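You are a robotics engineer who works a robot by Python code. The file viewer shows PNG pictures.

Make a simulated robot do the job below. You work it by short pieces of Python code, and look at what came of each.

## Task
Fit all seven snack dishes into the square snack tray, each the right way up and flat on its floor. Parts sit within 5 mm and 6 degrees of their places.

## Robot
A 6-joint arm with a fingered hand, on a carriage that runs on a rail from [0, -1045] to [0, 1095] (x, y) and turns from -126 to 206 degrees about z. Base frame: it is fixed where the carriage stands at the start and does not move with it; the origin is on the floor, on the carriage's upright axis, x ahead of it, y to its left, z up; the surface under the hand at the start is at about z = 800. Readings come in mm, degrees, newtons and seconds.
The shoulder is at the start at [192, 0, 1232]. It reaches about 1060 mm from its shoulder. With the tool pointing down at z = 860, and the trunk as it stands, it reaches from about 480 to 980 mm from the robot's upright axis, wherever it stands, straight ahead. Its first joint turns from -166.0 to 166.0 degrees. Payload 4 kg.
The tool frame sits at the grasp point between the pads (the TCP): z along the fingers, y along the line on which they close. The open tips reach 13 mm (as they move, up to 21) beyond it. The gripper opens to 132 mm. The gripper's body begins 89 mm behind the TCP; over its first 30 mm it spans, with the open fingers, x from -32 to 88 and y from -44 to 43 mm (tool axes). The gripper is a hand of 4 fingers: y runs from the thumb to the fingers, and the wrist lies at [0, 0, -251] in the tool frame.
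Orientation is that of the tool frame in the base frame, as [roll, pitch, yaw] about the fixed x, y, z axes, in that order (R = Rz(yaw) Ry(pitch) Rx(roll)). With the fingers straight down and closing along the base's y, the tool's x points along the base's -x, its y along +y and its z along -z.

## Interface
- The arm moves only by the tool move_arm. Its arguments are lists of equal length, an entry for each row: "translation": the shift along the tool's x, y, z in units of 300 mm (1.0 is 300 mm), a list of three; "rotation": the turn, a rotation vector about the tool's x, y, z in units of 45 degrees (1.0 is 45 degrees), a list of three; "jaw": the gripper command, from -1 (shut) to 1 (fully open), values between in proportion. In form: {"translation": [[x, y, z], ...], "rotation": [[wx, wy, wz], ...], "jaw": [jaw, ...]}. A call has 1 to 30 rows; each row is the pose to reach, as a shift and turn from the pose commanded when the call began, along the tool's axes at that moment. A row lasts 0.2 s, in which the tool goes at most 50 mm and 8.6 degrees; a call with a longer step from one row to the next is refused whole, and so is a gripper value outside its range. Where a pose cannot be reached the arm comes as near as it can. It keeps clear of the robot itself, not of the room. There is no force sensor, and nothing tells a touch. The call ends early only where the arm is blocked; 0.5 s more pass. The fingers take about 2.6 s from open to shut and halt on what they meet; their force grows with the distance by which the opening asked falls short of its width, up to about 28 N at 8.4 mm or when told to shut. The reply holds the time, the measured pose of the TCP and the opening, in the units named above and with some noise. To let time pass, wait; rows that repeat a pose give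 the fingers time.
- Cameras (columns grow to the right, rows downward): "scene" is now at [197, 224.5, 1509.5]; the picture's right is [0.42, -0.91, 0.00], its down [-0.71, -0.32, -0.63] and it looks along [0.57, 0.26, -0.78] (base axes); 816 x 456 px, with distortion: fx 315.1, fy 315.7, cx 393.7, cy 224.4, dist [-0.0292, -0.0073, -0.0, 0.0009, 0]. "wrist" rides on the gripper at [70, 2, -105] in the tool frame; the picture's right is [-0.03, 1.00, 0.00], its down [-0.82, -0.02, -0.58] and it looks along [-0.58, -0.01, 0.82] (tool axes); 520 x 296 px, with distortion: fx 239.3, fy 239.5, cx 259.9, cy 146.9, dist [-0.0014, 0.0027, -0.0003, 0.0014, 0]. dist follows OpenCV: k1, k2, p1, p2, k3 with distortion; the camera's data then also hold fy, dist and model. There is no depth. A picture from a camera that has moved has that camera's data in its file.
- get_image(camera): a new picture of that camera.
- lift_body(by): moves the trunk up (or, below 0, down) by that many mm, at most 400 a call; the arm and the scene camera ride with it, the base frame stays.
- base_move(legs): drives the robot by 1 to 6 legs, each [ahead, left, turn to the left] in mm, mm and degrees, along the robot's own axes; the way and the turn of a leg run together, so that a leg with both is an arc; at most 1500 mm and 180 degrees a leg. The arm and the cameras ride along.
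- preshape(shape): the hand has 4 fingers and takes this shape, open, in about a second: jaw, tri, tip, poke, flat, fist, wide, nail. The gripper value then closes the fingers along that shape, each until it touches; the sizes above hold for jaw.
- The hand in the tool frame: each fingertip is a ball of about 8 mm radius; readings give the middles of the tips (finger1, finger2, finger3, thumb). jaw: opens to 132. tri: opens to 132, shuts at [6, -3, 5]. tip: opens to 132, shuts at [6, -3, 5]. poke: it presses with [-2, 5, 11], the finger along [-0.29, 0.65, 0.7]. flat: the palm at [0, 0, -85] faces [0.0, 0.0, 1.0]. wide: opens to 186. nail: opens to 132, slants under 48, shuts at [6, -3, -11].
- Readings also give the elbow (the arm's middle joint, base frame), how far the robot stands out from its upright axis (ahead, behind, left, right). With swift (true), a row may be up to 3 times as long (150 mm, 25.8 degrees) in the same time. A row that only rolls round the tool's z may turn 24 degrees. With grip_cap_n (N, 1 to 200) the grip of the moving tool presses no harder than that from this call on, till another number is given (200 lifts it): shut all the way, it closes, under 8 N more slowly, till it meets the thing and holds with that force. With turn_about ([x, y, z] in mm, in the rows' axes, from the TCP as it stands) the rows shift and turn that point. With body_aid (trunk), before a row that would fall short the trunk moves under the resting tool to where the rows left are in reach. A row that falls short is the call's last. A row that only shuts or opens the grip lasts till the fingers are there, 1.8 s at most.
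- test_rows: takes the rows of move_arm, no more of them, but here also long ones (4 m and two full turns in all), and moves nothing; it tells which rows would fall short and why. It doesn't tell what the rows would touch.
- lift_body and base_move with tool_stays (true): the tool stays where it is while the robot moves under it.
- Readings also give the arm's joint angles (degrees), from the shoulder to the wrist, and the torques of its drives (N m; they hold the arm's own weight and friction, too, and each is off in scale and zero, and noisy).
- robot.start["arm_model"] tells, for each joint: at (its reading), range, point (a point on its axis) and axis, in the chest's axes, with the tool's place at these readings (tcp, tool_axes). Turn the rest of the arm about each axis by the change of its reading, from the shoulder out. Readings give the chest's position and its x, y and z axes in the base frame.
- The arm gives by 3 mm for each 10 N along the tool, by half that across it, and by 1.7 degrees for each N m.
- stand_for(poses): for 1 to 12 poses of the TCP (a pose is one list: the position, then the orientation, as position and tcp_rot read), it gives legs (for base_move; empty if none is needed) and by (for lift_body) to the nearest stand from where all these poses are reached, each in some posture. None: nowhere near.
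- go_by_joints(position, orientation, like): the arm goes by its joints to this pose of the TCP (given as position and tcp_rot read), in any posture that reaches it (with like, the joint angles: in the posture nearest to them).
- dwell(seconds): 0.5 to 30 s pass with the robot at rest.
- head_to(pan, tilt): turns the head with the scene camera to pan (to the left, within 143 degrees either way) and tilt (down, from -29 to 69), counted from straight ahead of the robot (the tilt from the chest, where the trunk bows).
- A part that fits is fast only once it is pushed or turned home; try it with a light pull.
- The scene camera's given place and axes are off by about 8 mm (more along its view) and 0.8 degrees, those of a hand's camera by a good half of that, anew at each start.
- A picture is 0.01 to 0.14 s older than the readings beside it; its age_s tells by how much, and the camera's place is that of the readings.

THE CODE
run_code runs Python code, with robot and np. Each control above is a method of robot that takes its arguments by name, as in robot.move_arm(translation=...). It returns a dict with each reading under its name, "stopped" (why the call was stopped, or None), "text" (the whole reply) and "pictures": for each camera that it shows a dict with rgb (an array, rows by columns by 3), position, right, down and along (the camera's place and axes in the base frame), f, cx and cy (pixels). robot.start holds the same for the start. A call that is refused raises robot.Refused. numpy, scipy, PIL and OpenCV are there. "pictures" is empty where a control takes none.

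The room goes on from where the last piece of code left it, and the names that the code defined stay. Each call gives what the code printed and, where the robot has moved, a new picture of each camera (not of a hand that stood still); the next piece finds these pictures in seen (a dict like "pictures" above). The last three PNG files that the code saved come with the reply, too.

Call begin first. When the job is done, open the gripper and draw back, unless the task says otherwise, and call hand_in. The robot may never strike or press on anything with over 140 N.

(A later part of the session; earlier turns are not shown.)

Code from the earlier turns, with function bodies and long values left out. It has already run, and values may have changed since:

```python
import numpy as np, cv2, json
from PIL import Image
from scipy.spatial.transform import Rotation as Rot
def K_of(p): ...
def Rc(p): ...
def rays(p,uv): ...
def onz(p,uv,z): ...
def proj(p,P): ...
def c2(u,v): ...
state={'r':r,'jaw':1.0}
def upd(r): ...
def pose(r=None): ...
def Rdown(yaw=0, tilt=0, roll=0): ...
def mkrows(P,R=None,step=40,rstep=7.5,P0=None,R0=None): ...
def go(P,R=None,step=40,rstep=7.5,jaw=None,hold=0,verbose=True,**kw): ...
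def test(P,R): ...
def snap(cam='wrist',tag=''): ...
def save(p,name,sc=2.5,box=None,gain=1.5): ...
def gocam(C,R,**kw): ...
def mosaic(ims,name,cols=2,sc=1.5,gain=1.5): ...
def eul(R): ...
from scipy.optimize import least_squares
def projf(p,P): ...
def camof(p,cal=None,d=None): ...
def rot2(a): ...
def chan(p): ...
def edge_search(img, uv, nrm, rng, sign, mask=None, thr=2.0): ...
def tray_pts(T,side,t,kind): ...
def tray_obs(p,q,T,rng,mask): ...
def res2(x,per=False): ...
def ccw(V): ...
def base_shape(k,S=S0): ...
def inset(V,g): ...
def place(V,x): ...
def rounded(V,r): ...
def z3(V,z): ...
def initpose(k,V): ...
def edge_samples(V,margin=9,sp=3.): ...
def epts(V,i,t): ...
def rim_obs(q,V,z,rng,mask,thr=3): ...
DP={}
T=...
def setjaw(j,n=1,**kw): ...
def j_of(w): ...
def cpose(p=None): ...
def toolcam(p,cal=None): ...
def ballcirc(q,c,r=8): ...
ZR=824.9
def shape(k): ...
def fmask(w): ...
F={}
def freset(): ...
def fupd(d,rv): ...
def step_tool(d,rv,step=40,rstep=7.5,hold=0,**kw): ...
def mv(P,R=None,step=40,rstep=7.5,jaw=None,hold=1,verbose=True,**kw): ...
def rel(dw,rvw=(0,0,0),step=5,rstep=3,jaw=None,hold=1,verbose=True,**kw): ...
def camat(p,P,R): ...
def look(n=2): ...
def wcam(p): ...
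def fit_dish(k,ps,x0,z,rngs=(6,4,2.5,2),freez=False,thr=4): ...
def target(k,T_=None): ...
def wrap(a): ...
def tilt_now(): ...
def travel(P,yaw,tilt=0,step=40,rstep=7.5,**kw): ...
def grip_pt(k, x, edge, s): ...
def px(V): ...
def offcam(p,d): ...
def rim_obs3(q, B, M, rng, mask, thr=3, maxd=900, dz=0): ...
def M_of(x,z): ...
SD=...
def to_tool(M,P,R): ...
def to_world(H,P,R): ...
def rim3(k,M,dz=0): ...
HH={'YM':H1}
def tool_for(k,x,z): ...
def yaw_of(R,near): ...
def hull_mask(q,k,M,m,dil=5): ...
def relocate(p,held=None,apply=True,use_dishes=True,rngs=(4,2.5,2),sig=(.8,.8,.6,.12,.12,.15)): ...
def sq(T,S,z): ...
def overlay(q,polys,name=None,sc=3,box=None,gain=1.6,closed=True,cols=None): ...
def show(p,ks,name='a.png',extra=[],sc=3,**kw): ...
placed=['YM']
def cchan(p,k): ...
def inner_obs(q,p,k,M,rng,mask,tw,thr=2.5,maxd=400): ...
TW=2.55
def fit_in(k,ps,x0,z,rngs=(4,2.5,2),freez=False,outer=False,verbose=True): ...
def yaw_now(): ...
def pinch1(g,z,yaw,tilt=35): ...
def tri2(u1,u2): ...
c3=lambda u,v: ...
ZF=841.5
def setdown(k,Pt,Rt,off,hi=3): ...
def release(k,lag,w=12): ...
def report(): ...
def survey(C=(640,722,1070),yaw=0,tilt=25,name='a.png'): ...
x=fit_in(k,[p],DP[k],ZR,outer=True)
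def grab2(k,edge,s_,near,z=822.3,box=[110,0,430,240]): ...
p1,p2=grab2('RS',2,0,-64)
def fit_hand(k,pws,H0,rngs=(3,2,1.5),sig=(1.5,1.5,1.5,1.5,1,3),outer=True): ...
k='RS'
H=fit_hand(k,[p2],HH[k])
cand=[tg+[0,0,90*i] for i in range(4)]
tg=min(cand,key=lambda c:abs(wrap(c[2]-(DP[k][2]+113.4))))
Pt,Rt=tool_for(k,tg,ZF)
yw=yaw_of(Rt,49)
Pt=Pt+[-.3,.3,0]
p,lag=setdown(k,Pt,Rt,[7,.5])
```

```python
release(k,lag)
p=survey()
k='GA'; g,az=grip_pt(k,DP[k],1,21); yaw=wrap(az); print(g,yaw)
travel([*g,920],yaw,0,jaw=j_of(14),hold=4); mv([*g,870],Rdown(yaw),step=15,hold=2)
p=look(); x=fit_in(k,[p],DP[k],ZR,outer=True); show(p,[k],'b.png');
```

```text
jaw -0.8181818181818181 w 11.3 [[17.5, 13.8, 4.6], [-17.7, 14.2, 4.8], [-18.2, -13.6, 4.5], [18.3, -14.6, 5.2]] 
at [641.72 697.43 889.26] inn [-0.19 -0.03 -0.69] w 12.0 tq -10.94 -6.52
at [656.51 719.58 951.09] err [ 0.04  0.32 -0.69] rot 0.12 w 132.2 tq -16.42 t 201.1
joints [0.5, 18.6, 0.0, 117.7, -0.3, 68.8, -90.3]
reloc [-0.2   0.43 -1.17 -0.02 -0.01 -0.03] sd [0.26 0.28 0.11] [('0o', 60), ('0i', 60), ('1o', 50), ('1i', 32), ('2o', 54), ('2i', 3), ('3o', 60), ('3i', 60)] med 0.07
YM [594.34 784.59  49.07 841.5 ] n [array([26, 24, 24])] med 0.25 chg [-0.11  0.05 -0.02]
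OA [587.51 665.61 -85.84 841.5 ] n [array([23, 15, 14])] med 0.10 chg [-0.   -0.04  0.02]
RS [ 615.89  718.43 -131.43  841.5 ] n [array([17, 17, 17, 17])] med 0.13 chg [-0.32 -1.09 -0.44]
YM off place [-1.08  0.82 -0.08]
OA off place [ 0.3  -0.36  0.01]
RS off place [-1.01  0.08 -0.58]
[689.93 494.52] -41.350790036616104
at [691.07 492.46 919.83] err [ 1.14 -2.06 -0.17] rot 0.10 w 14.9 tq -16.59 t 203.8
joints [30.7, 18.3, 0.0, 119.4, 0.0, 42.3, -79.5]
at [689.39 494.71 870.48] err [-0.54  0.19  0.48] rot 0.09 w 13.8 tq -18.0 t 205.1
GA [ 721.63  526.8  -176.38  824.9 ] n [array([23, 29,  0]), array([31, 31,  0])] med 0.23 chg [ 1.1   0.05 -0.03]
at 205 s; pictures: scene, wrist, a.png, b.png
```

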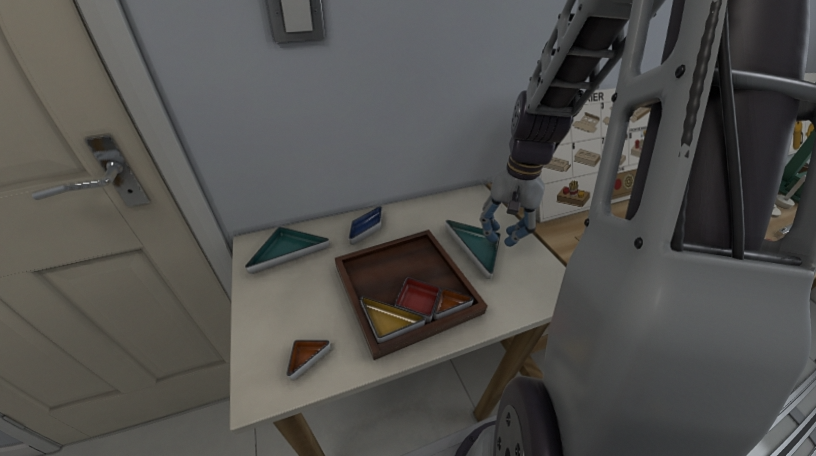

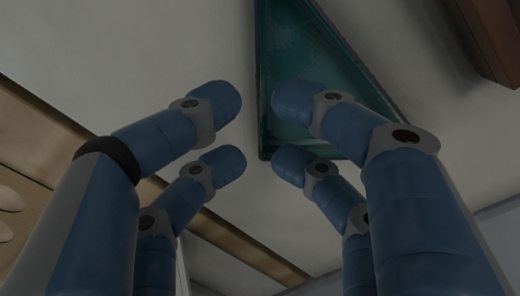

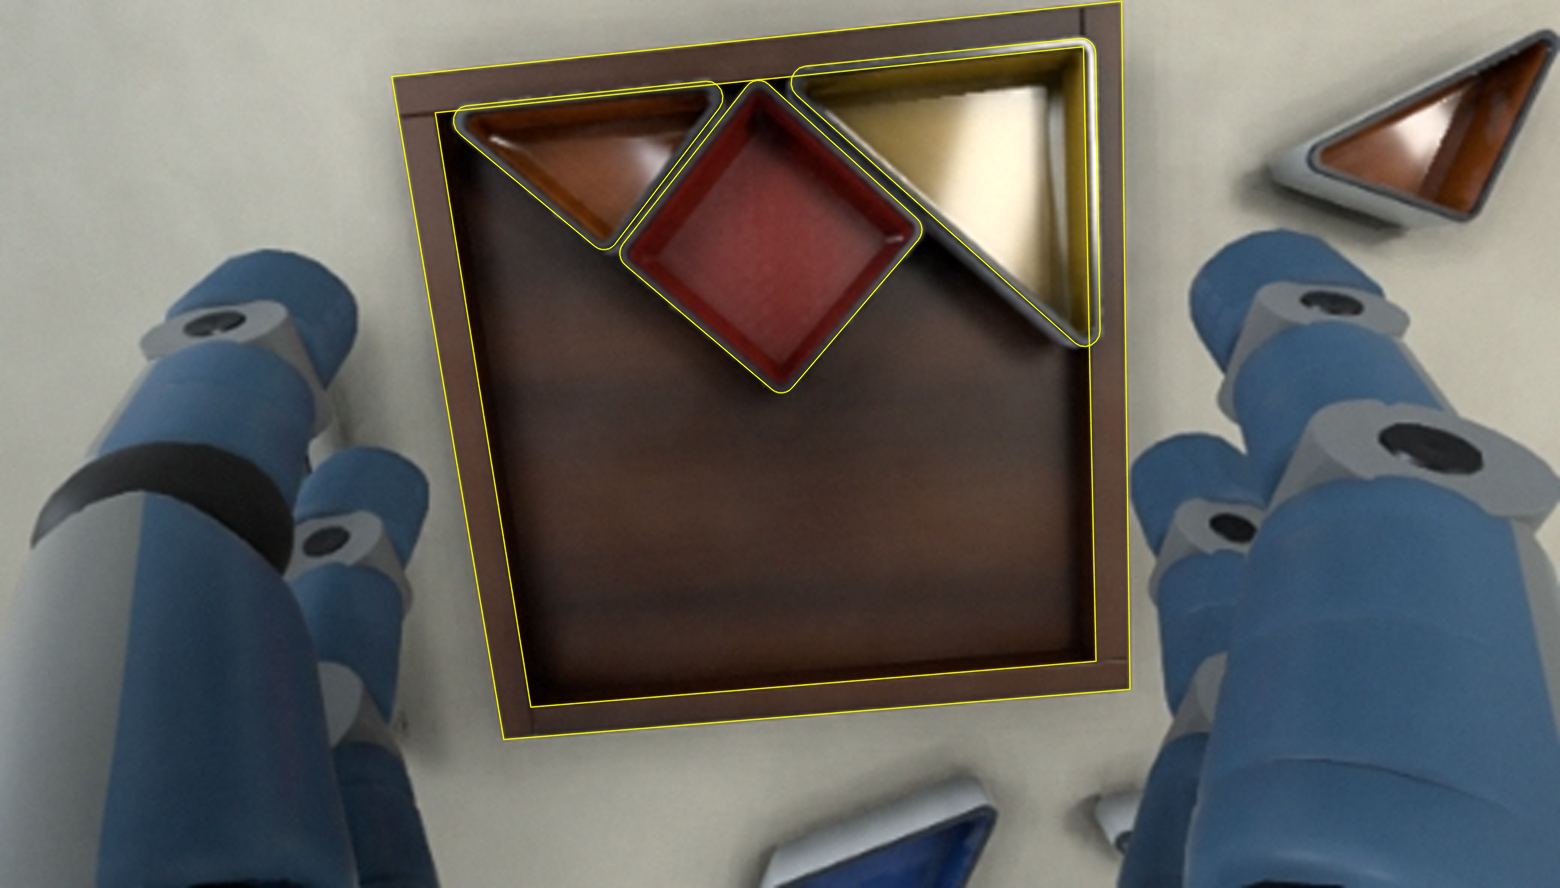

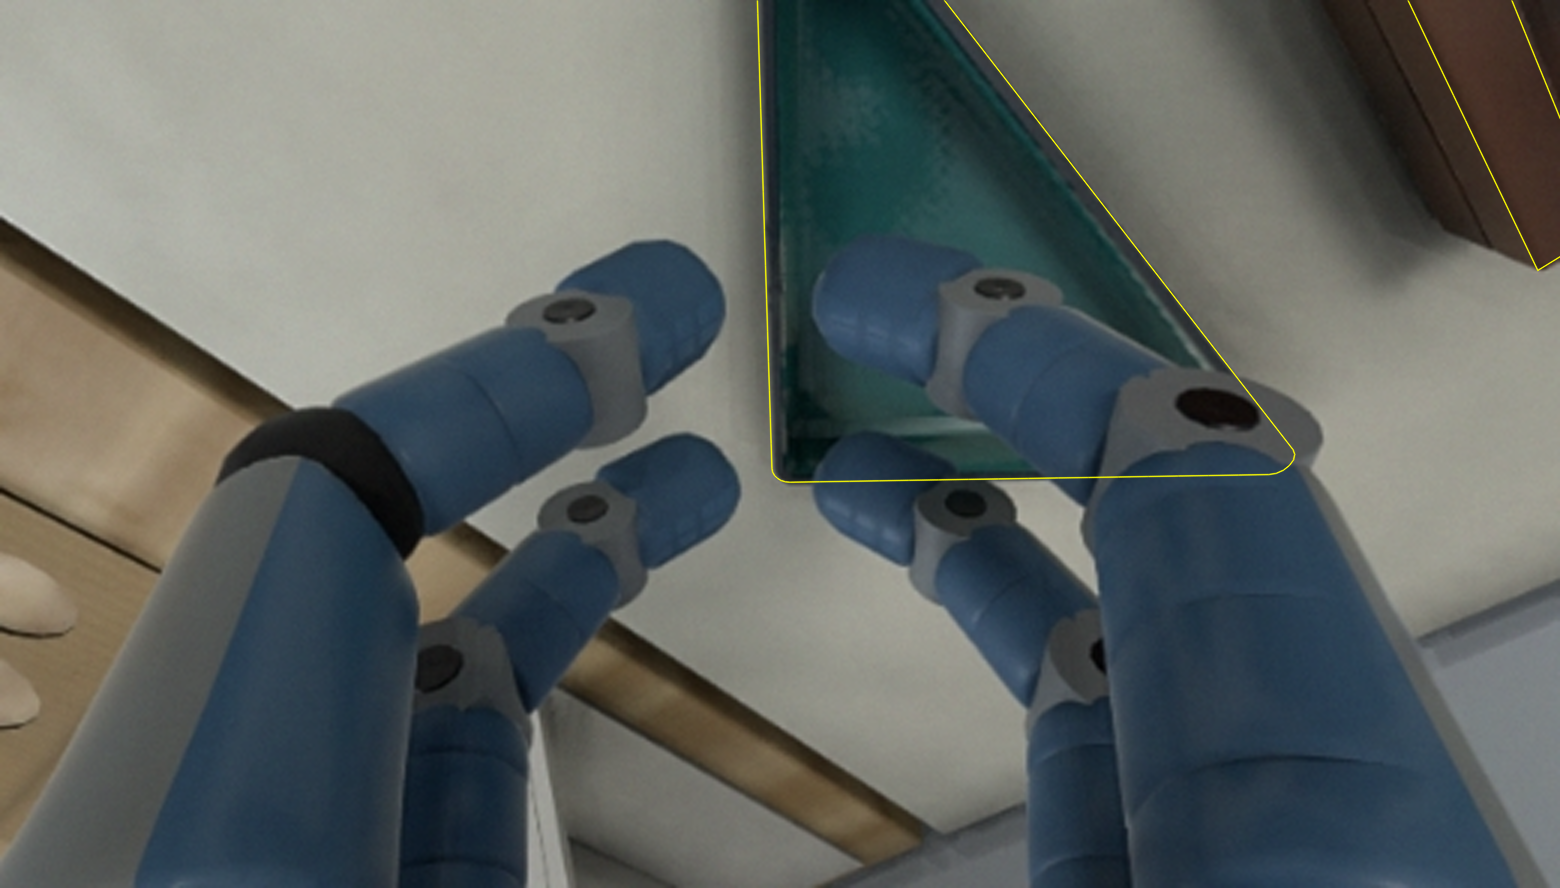

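```python
DP[k]=x[:3]
p1,p2=grab2('GA',1,21,-41,z=822.5,box=[180,0,520,255])
H=fit_hand(k,[p2],HH[k],sig=(1.5,1.5,3,5,1,3))
```

```text
at [691.12 494.65 837.97] err [ 0.11  0.06 -0.03] rot 0.06 w 13.8 tq -18.94 t 206.6
GA [ 721.1   526.46 -176.47  824.9 ] n [array([14, 20,  4]), array([24, 30,  5])] med 0.26 chg [-0.53 -0.34 -0.09]
at [690.67 494.47 822.52] err [0.23 0.17 0.02] rot 0.08 w 13.8 tq -18.59 t 207.9
GA [ 720.69  525.87 -176.52  824.9 ] n [array([14, 25,  3]), array([32, 27,  9])] med 0.47 chg [-0.4  -0.59 -0.05]
jaw -1 w 1.4 [[17.2, 7.3, 4.9], [-18.5, 5.6, 3.9], [-17.3, -7.8, 4.9], [17.2, -6.9, 4.3]] 
GA [ 721.45  526.79 -176.56  824.9 ] n [array([22, 19,  1]), array([45, 17,  1])] med 0.21 chg [ 0.76  0.91 -0.04]
at [690.45 494.72 837.31] inn [-0.87  1.05 -0.87] w 1.3 tq -18.72 -6.61
in hand change [-0.07  0.34  0.89  4.11 -0.13  0.01] sd [0.39 0.09 0.76 1.05 0.9  0.13] n [array([44, 19,  6]), array([16, 17,  5])] med 0.16
at 210 s; pictures: scene, wrist, a.png
```

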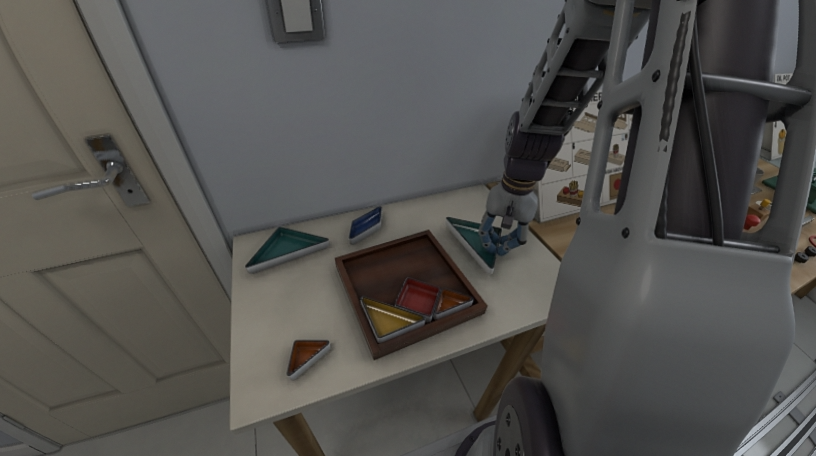

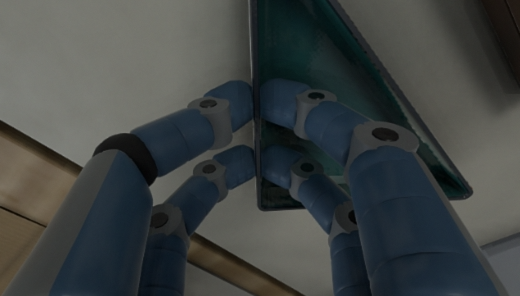

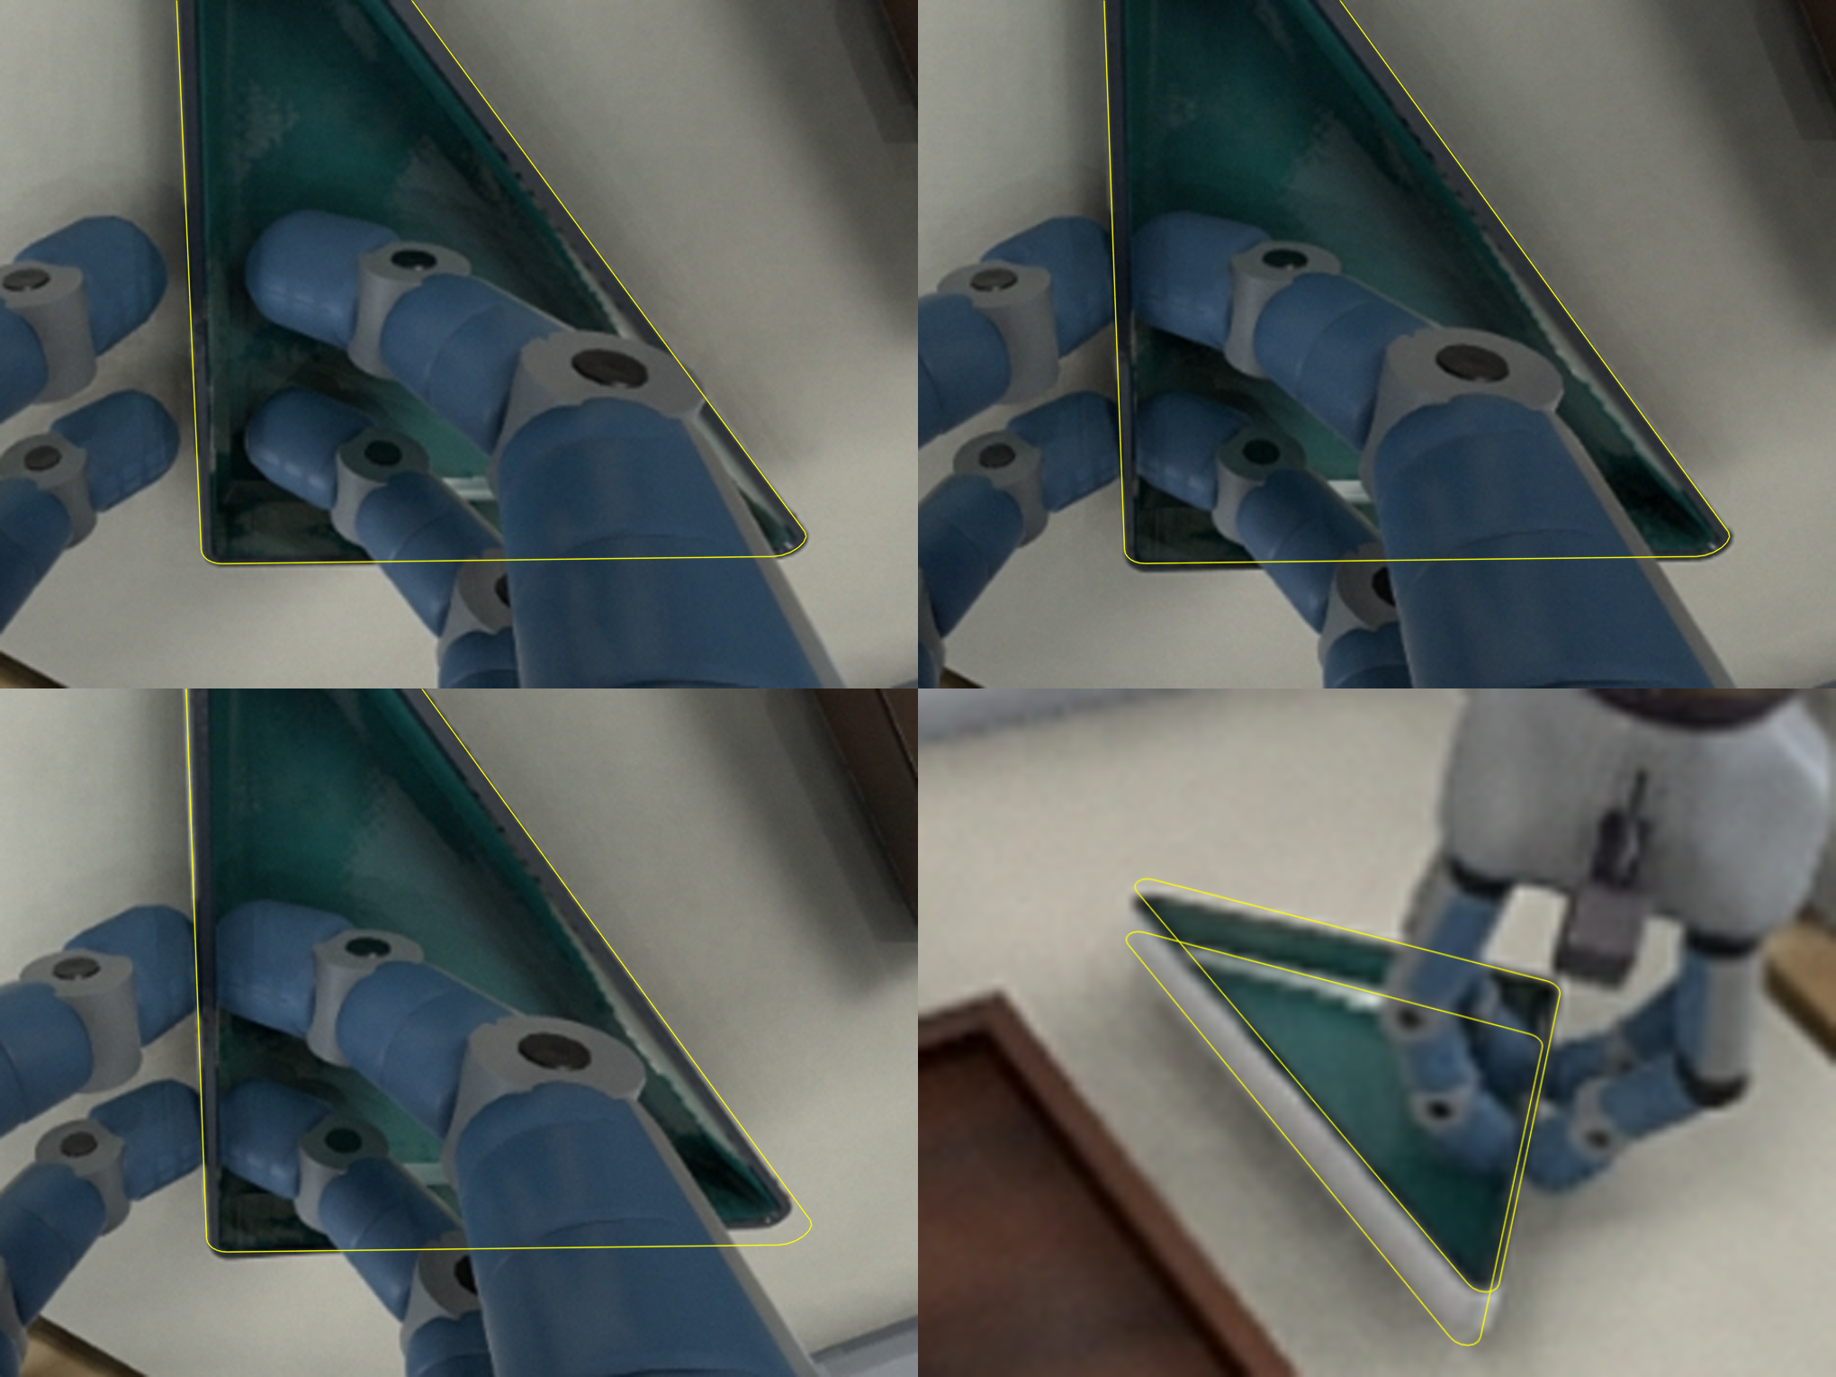

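```python
fmask0=fmask
def fmask(w):
    if w>5: return fmask0(w)
    m=np.zeros((296,520),np.uint8)
    Lp=[(0,310),(18,275),(58,205),(94,152),(108,136),(132,132),(186,104),(204,94),(218,83),(236,79),(250,85),(252,110),(246,122),(232,132),(231,146),(243,143),(253,148),(254,175),(244,184),(226,191),(212,204),(188,238),(187,310)]
    Rp=[(510,310),(426,160),(420,137),(405,123),(368,119),(335,98),(312,86),(284,77),(268,80),(263,90),(263,112),(272,121),(298,129),(298,145),(280,141),(266,146),(264,172),(272,182),(293,191),(303,203),(332,237),(332,310)]
    cv2.fillPoly(m,[np.array(Lp),np.array(Rp)],1)
    return cv2.dilate(m,np.ones((5,5),np.uint8))
p2['mask']=fmask(1); p1['mask']=fmask(1)
HH[k]=fit_hand(k,[p1],HH[k],sig=(1.5,1.5,1.5,1,.5,3))
H=fit_hand(k,[p2],HH[k],sig=(1.5,1.5,3,5,1,3),rngs=(7,5,3,2,1.5))
upd(robot.dwell(seconds=5)); p3=look()
H2=fit_hand(k,[p3],H,sig=(1.5,1.5,3,5,1,3),rngs=(4,3,2,1.5))
im=overlay(toolcam(p3),[rim3(k,H2)],sc=3); mk=cv2.resize(p3['mask'],None,fx=3,fy=3,interpolation=0); im[mk>0]=(im[mk>0]*.7).astype(np.uint8); Image.fromarray(im).save('a.png')
```

```text
in hand change [-0.08 -0.06 -1.23  0.63 -0.6   0.01] sd [0.27 0.11 0.56 0.25 0.94 0.1 ] n [array([46, 16, 10]), array([18, 26,  2])] med 0.29
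in hand change [-0.01  0.35  2.01  2.93  0.17  0.11] sd [0.26 0.08 0.48 0.25 0.85 0.09] n [array([46, 20, 10]), array([18, 26,  8])] med 0.21
in hand change [-0.01 -0.03 -0.05 -0.01  0.06  0.04] sd [0.26 0.09 0.47 0.25 0.82 0.07] n [array([46, 20, 10]), array([17, 26,  8])] med 0.21
at 215 s; pictures: scene, wrist, a.png
```

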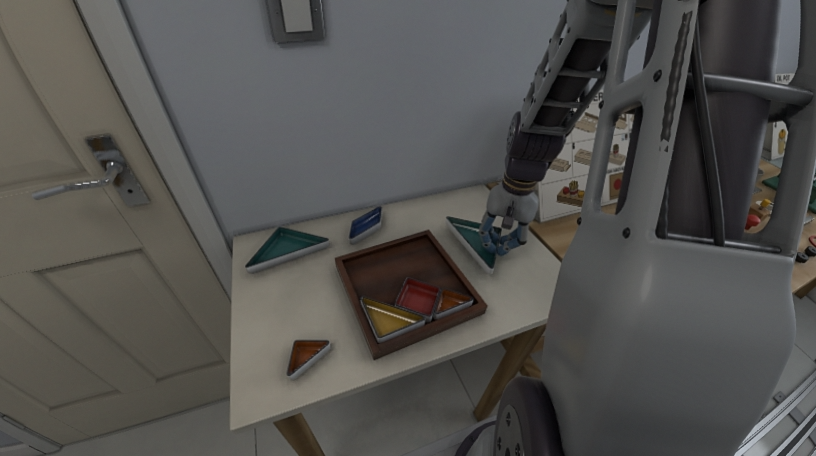

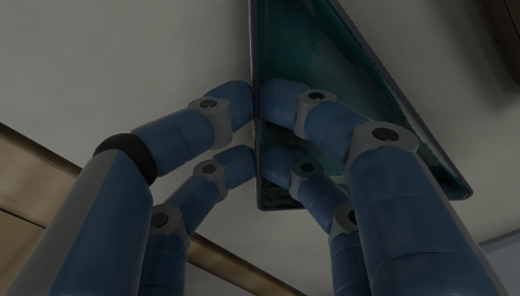

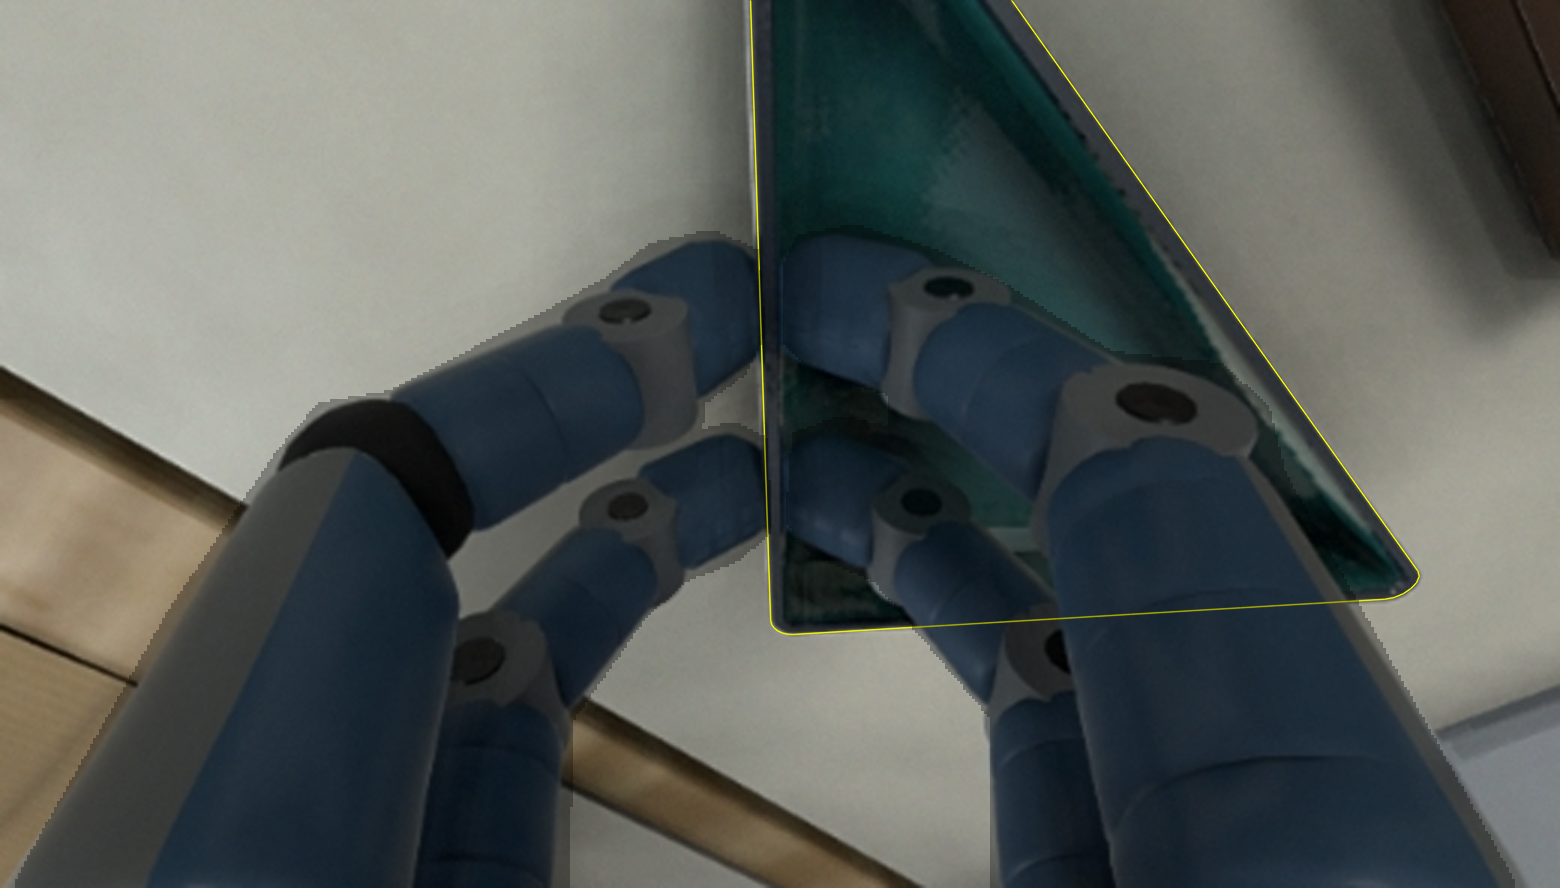

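```python
HH[k]=H2
Pt,Rt=tool_for(k,target(k),ZF); yw=yaw_of(Rt,-221); print(Pt,yw,Rt[:,2])
rel([0,0,65],step=12)
travel([700,590,902],-130,0,step=20,rstep=5)
travel([Pt[0]+5,Pt[1]+2.4,902],yw,0,step=20,rstep=5)
mv(Pt+[5,2.4,30],Rt,step=8,rstep=2,hold=2)
p=look(); relocate(p,k,use_dishes=False); H3=fit_hand(k,[p],HH[k],outer=False,sig=(1,1,1,3,.5,2))
show(p,placed,extra=[rim3(k,to_world(HH[k],p['P'],p['R']))]);
ps=snap('scene'); M=to_world(HH[k],p['P'],p['R'])
overlay(offcam(ps,SD),[rim3(k,M),rim3(k,M,-22),sq(T,T[3],T[5])],'b.png',sc=8,box=[370,200,520,330],gain=2);
```

```text
[702.14 688.09 837.09] -220.55383091672195 [-0.04 -0.05 -1.  ]
at [690.4  494.6  902.25] inn [-0.16 -0.39 -0.19] w 1.2 tq -17.77 -7.57
at [700.17 590.54 901.18] err [ 0.17  0.54 -0.82] rot 0.20 w 1.1 tq -15.86 t 221.1
joints [18.5, 16.5, 0.0, 126.1, -0.1, 37.2, 21.6]
at [706.18 690.65 903.59] err [-0.96  0.16  1.59] rot 0.39 w 1.2 tq -14.45 t 225.3
joints [4.9, 14.9, 0.0, 128.3, 0.6, 36.7, 124.9]
at [707.71 690.62 866.92] err [ 0.57  0.13 -0.16] rot 0.16 w 1.2 tq -17.17 t 226.8
reloc [ 0.54  0.52  0.03 -0.02 -0.1  -0.14] sd [0.17 0.2  0.36] [('0o', 42), ('0i', 41), ('1o', 3), ('3o', 41)] med 0.10
in hand change [-0.52  0.26 -1.07 -0.96 -0.21 -0.22] sd [0.34 0.11 0.74 1.56 0.61 0.15] n [array([31, 31,  6])] med 0.22
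at 227 s; pictures: scene, wrist, a.png, b.png
```

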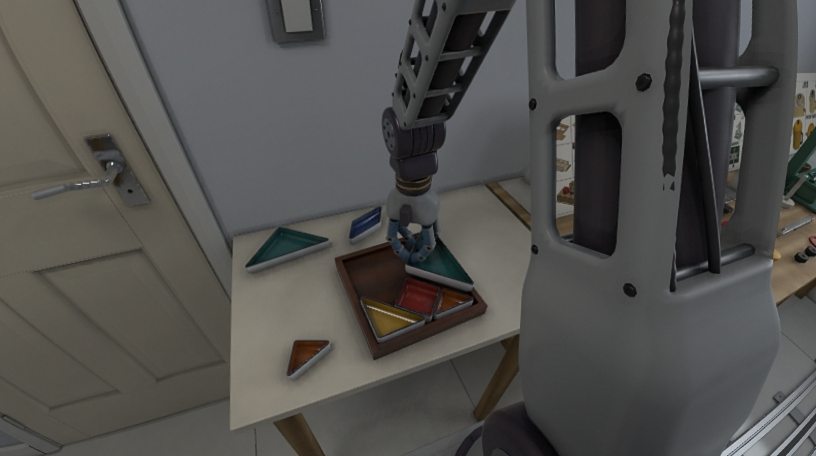

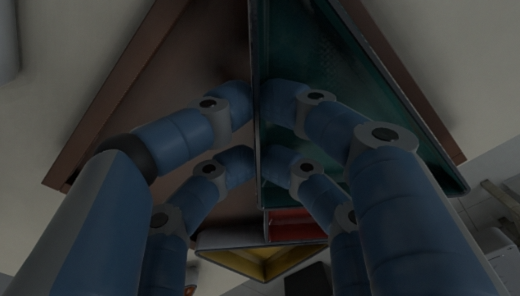

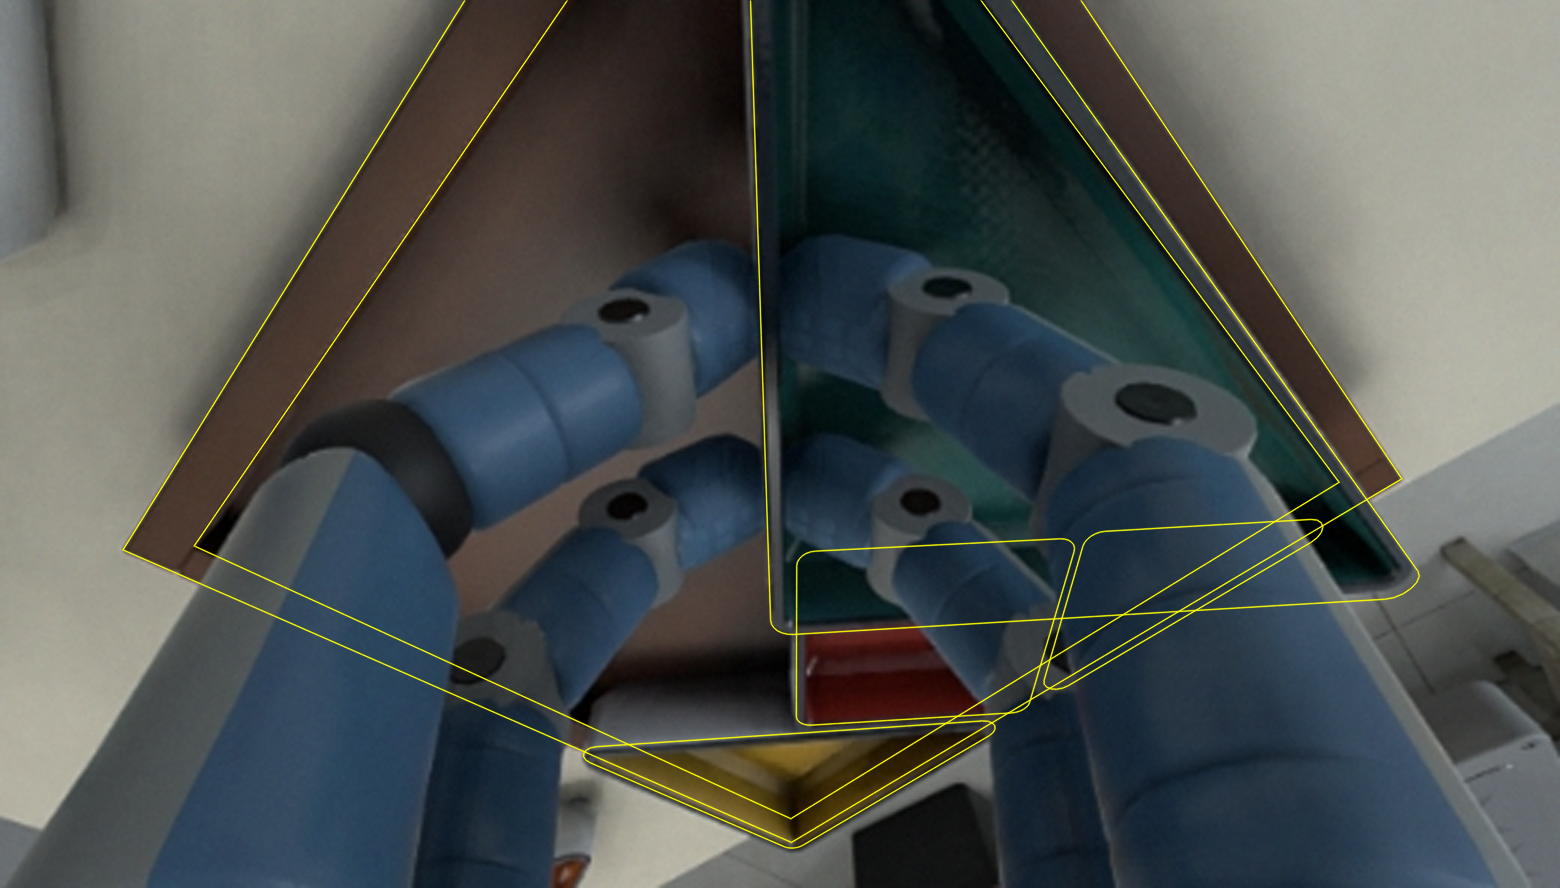

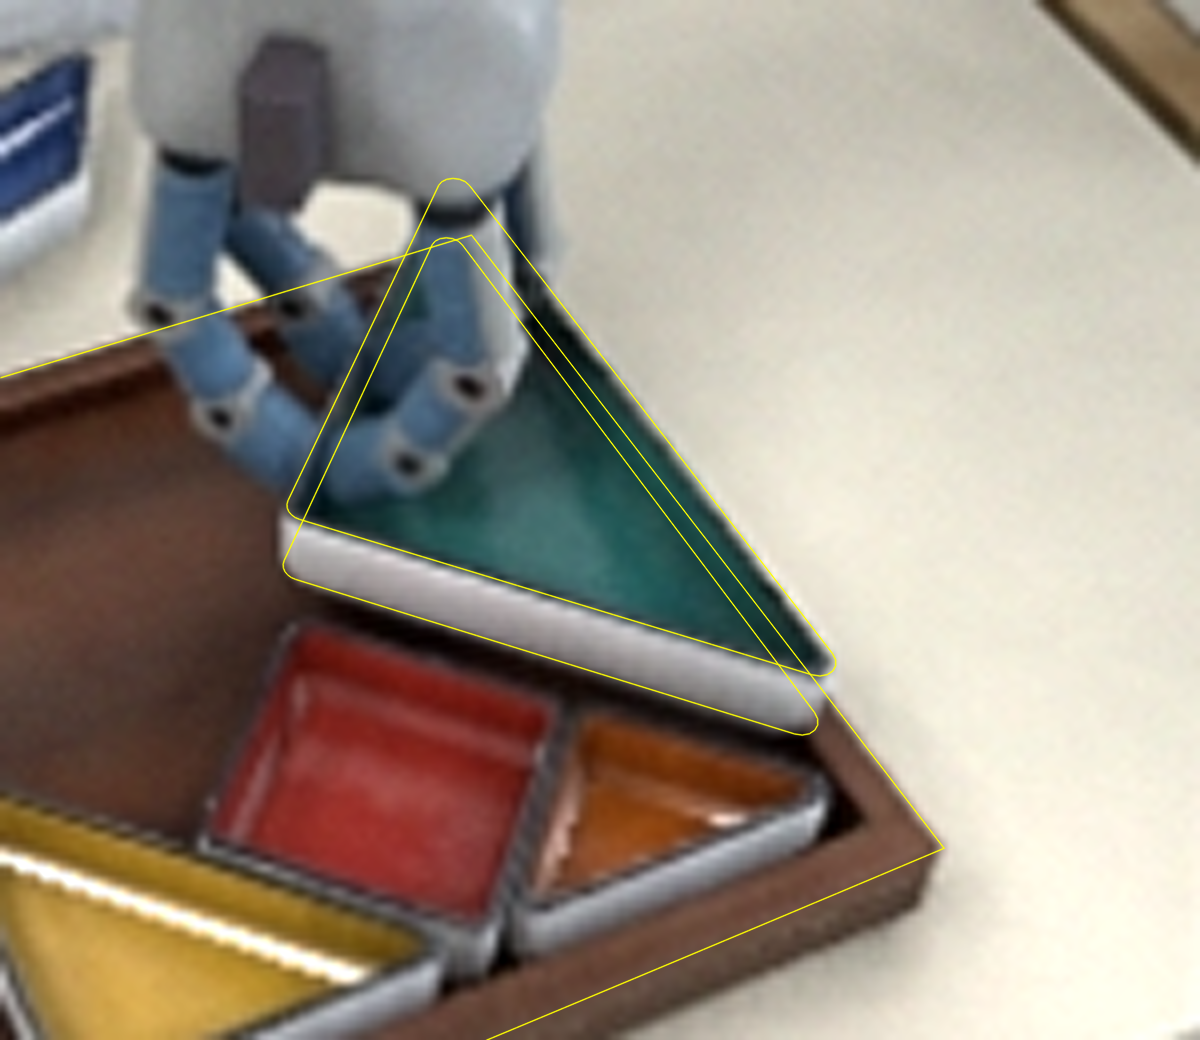

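```python
Pt=Pt+[0,-.4,0]
mv(Pt+[5,2.6,15],Rt,step=5); p=look(); relocate(p,k,use_dishes=False)
p,lag=setdown(k,Pt,Rt,[5,2.6],hi=3.5)
H3=fit_hand(k,[p],HH[k],outer=False,sig=(1,1,1,3,.5,2))
show(p,placed,extra=[rim3(k,to_world(HH[k],p['P'],p['R']))]);
```

```text
at [707.2  690.2  852.15] err [ 0.05 -0.09  0.06] rot 0.08 w 1.2 tq -17.04 t 227.8
reloc [ 0.1  -0.26 -0.16 -0.16 -0.06  0.05] sd [0.12 0.29 0.48] [('0o', 42), ('0i', 43), ('1o', 3), ('3o', 41)] med 0.14
at [707.03 690.23 840.57] err [-0.11 -0.06 -0.02] rot 0.10 w 1.2 tq -17.44 t 229.0
reloc [-0.27  0.09 -0.39 -0.13 -0.02  0.1 ] sd [0.12 0.27 0.48] [('0o', 42), ('0i', 43), ('1o', 4), ('3o', 41)] med 0.14
at [702.02 687.72 839.  ] err [-0.12  0.03  0.11] rot 0.09 w 1.2 tq -17.82 t 229.9
reloc [-0.7   0.56  0.03 -0.02 -0.07 -0.31] sd [0.1  0.16 0.31] [('0o', 38), ('0i', 45), ('1o', 6), ('3o', 40)] med 0.12
xy err [ 0.83 -0.58]
reloc [-0.04  0.31  0.05 -0.04 -0.05 -0.  ] sd [0.1  0.16 0.32] [('0o', 38), ('0i', 45), ('1o', 5), ('3o', 40)] med 0.11
at [702.02 688.06 838.17] inn [ 0.45 -0.44  0.93] w 1.2 tq -16.99 -5.98
reloc [ 0.07  0.01  0.83 -0.01 -0.07 -0.02] sd [0.11 0.17 0.35] [('0o', 39), ('0i', 45), ('1o', 5), ('3o', 40)] med 0.10
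   P-Pt [-0.05  0.37  1.91] lag 0.92
in hand change [-0.38  0.15  1.28  0.41 -0.03 -0.31] sd [0.21 0.12 0.42 0.41 0.5  0.13] n [array([25, 29,  8])] med 0.35
at 231 s; pictures: scene, wrist, a.png
```

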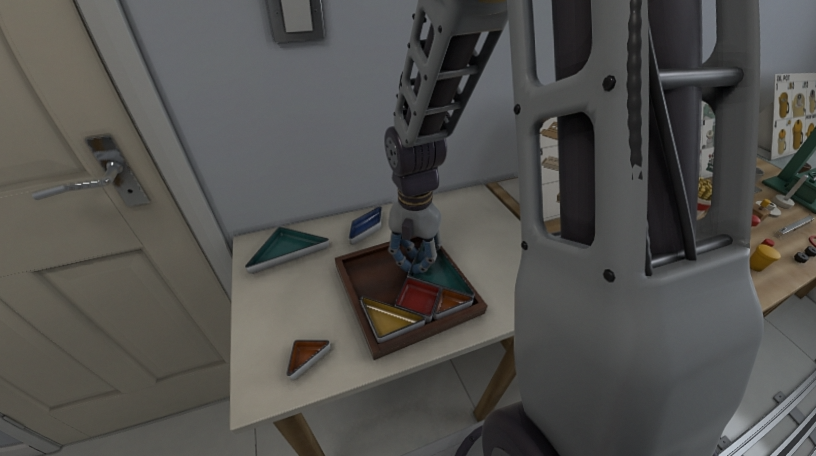

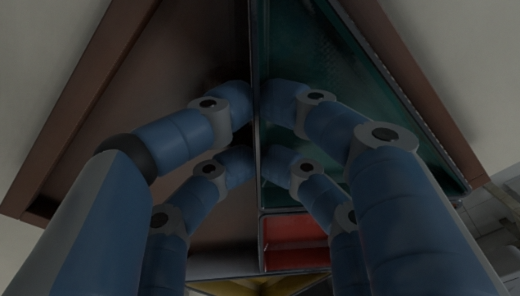

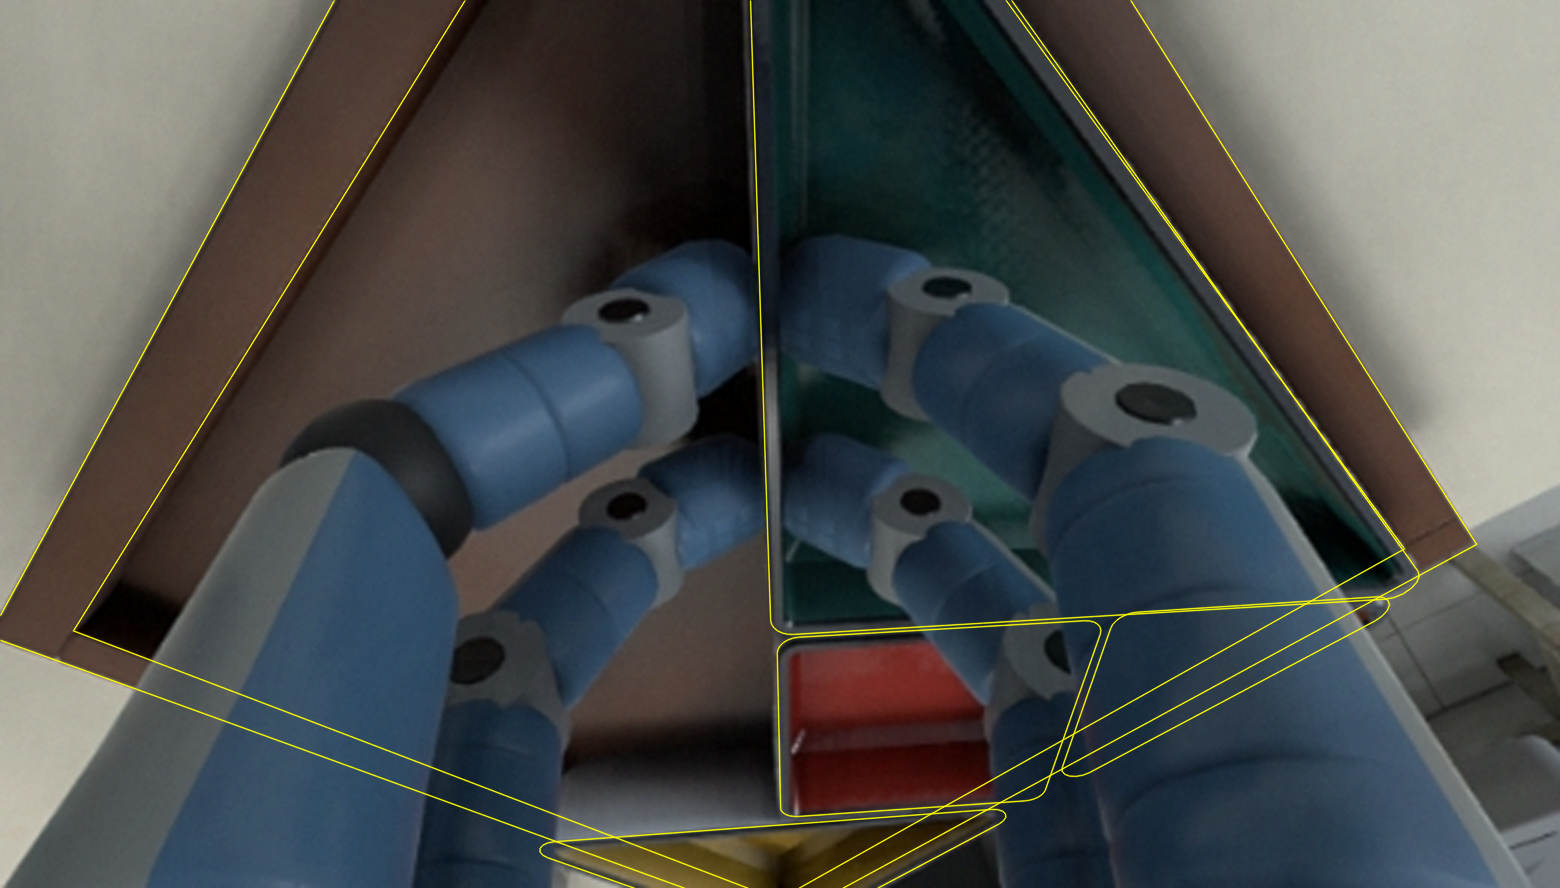

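```python
z0=F['P'][2]-lag
for i in range(1,4):
    rel([0,0,-.8]); p=look(); relocate(p,k,use_dishes=False); lag=F['P'][2]-(z0-.8*i); print('P-Pt',F['P']-Pt,'lag',lag)
    if lag>1.4: break
release(k,lag)
p=survey(C=(650,722,1070))
```

```text
at [702.14 688.02 838.27] inn [ 0.46 -0.4   0.69] w 1.5 tq -15.6 -5.13
reloc [ 0.07  0.02  0.58 -0.02 -0.08 -0.  ] sd [0.11 0.17 0.35] [('0o', 38), ('0i', 44), ('1o', 5), ('3o', 40)] med 0.11
P-Pt [0.06 0.35 1.76] lag 1.5730654322646842
jaw -0.8181818181818181 w 12.3 [[17.7, 12.0, 5.5], [-17.6, 13.1, 4.1], [-17.3, -14.1, 5.3], [18.3, -14.3, 4.9]] 
at [702.45 686.52 889.93] inn [-0.85 -0.45 -0.35] w 12.0 tq -14.49 -6.8
at [666.55 719.15 951.48] err [ 0.08 -0.11 -0.3 ] rot 0.18 w 132.0 tq -16.87 t 245.7
joints [0.5, 19.4, 0.0, 116.0, -0.5, 69.6, -90.2]
reloc [-0.27 -0.25  0.02 -0.04 -0.03  0.05] sd [0.3  0.33 0.13] [('0o', 60), ('0i', 60), ('1o', 46), ('1i', 32), ('2o', 26), ('3o', 60)] med 0.07
YM [594.23 784.18  49.48 841.5 ] n [array([28, 24, 24])] med 0.12 chg [-0.11 -0.41  0.41]
OA [587.42 665.5  -85.74 841.5 ] n [array([23, 15, 15])] med 0.10 chg [-0.09 -0.11  0.11]
RS [ 615.75  718.26 -131.4   841.5 ] n [array([17, 17, 17, 17])] med 0.13 chg [-0.14 -0.16  0.03]
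GA [672.98 654.07   3.98 841.5 ] n [array([56, 36, 37])] med 0.47 chg [0.62 0.73 0.16]
YM off place [-1.19  0.41  0.33]
OA off place [ 0.21 -0.47  0.12]
RS off place [-1.15 -0.09 -0.54]
GA off place [ 1.28 -1.27 -0.17]
at 246 s; pictures: scene, wrist, a.png
```

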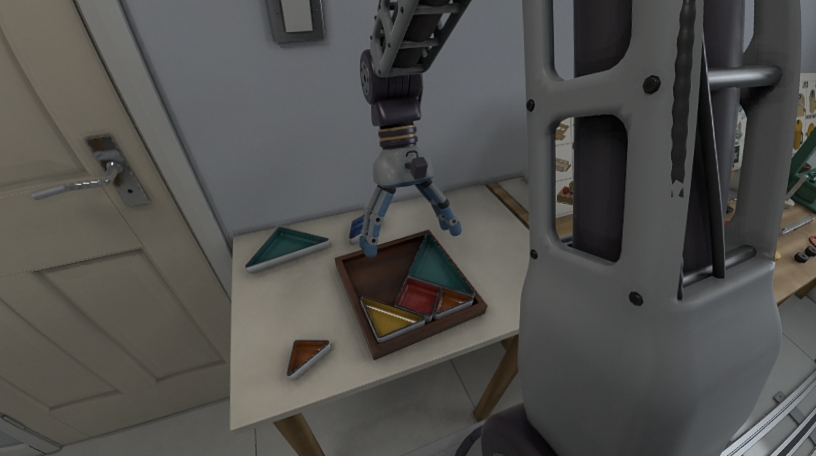

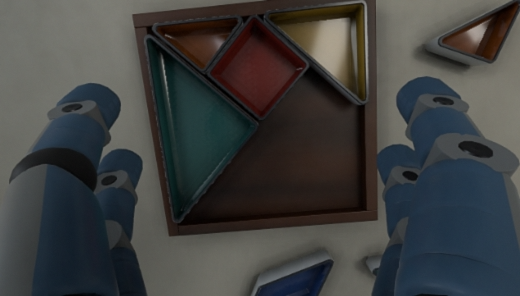

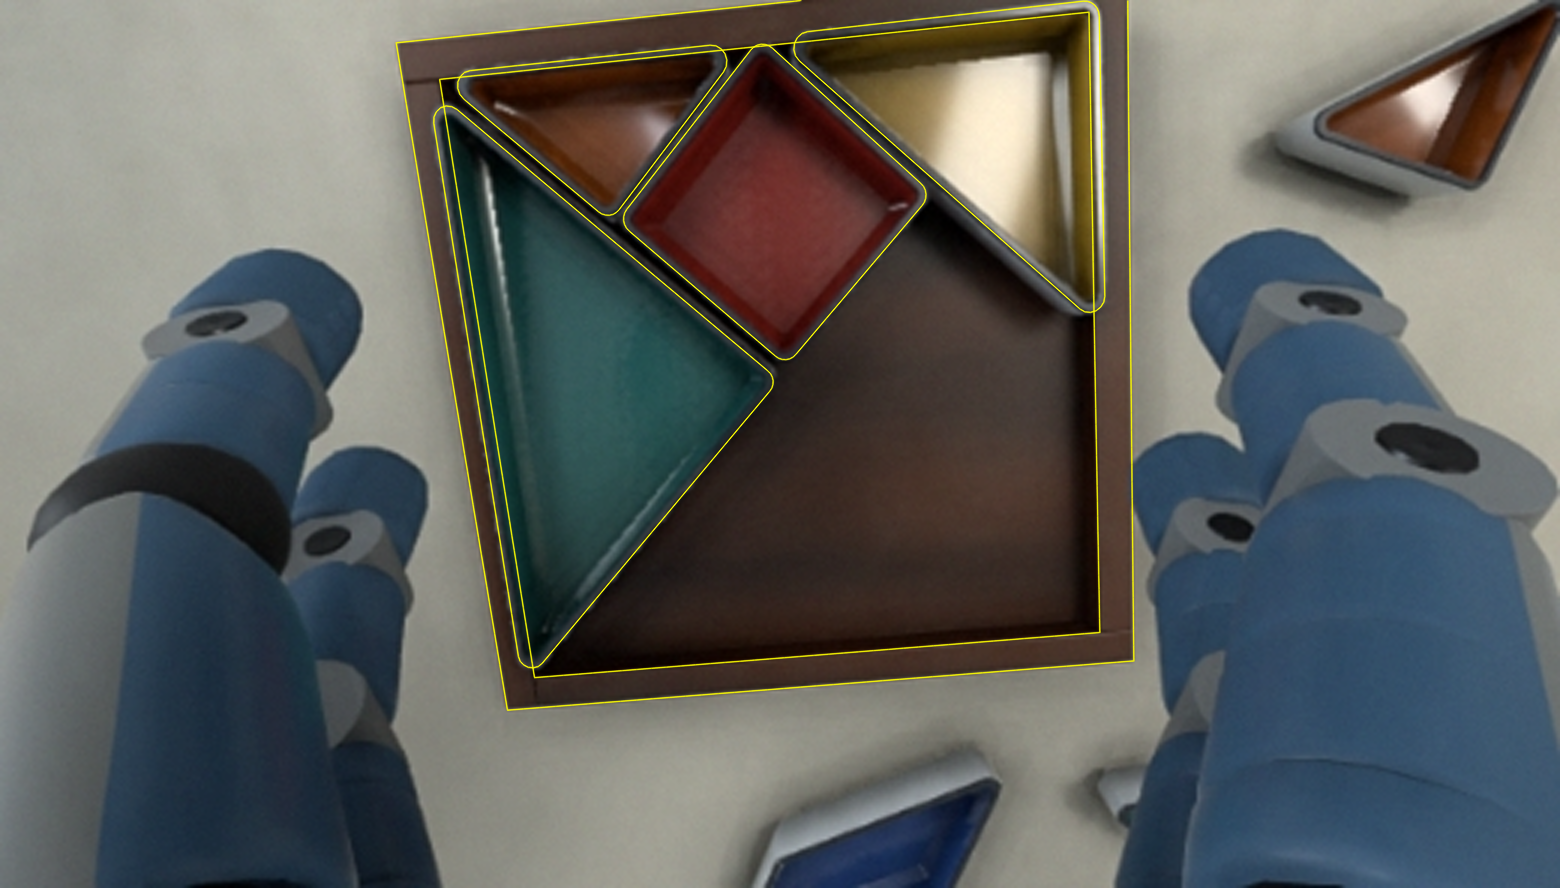

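```python
k='GB'; g,az=grip_pt(k,DP[k],1,9); yaw=wrap(az); print(g,yaw)
travel([800,850,930],yaw,0,jaw=j_of(14),hold=6)
print([l for l in state['r']['text'].split('\n') if 'stands' in l],F['P'])
p=look(); x=fit_in(k,[p],DP[k],ZR,outer=True); DP[k]=x[:3]; show(p,[k,'BP'],'a.png')
mv([*(g-[12,0]),880],Rdown(yaw),step=20,hold=2)
print([l for l in state['r']['text'].split('\n') if 'stands' in l],F['P'])
p=look(); x=fit_in(k,[p],DP[k],ZR,outer=True); DP[k]=x[:3]; show(p,[k],'b.png');
```

```text
[878.18 898.49] 52.93171179883697
at [799.95 850.27 930.17] err [-0.05  0.27  0.17] rot 0.06 w 13.5 tq -19.44 t 250.4
joints [-14.2, 23.8, 0.0, 108.2, 0.0, 48.0, -128.8]
['stands out: [861.0, 300.0, 601.0, 2000.0]'] [799.95 850.27 930.17]
GB [850.03 934.64 -82.31 824.9 ] n [array([17,  4, 22]), array([17,  2, 23])] med 0.09 chg [-0.97 -1.53 -0.24]
at [866.77 898.98 880.52] err [0.59 0.49 0.52] rot 0.08 w 13.5 tq -24.97 t 252.0
['stands out: [928.0, 300.0, 601.0, 2000.0]'] [866.77 898.98 880.52]
GB [849.9  935.09 -82.03 824.9 ] n [array([20, 25,  3]), array([22, 22,  3])] med 0.16 chg [-0.13  0.45  0.28]
at 252 s; pictures: scene, wrist, a.png, b.png
```

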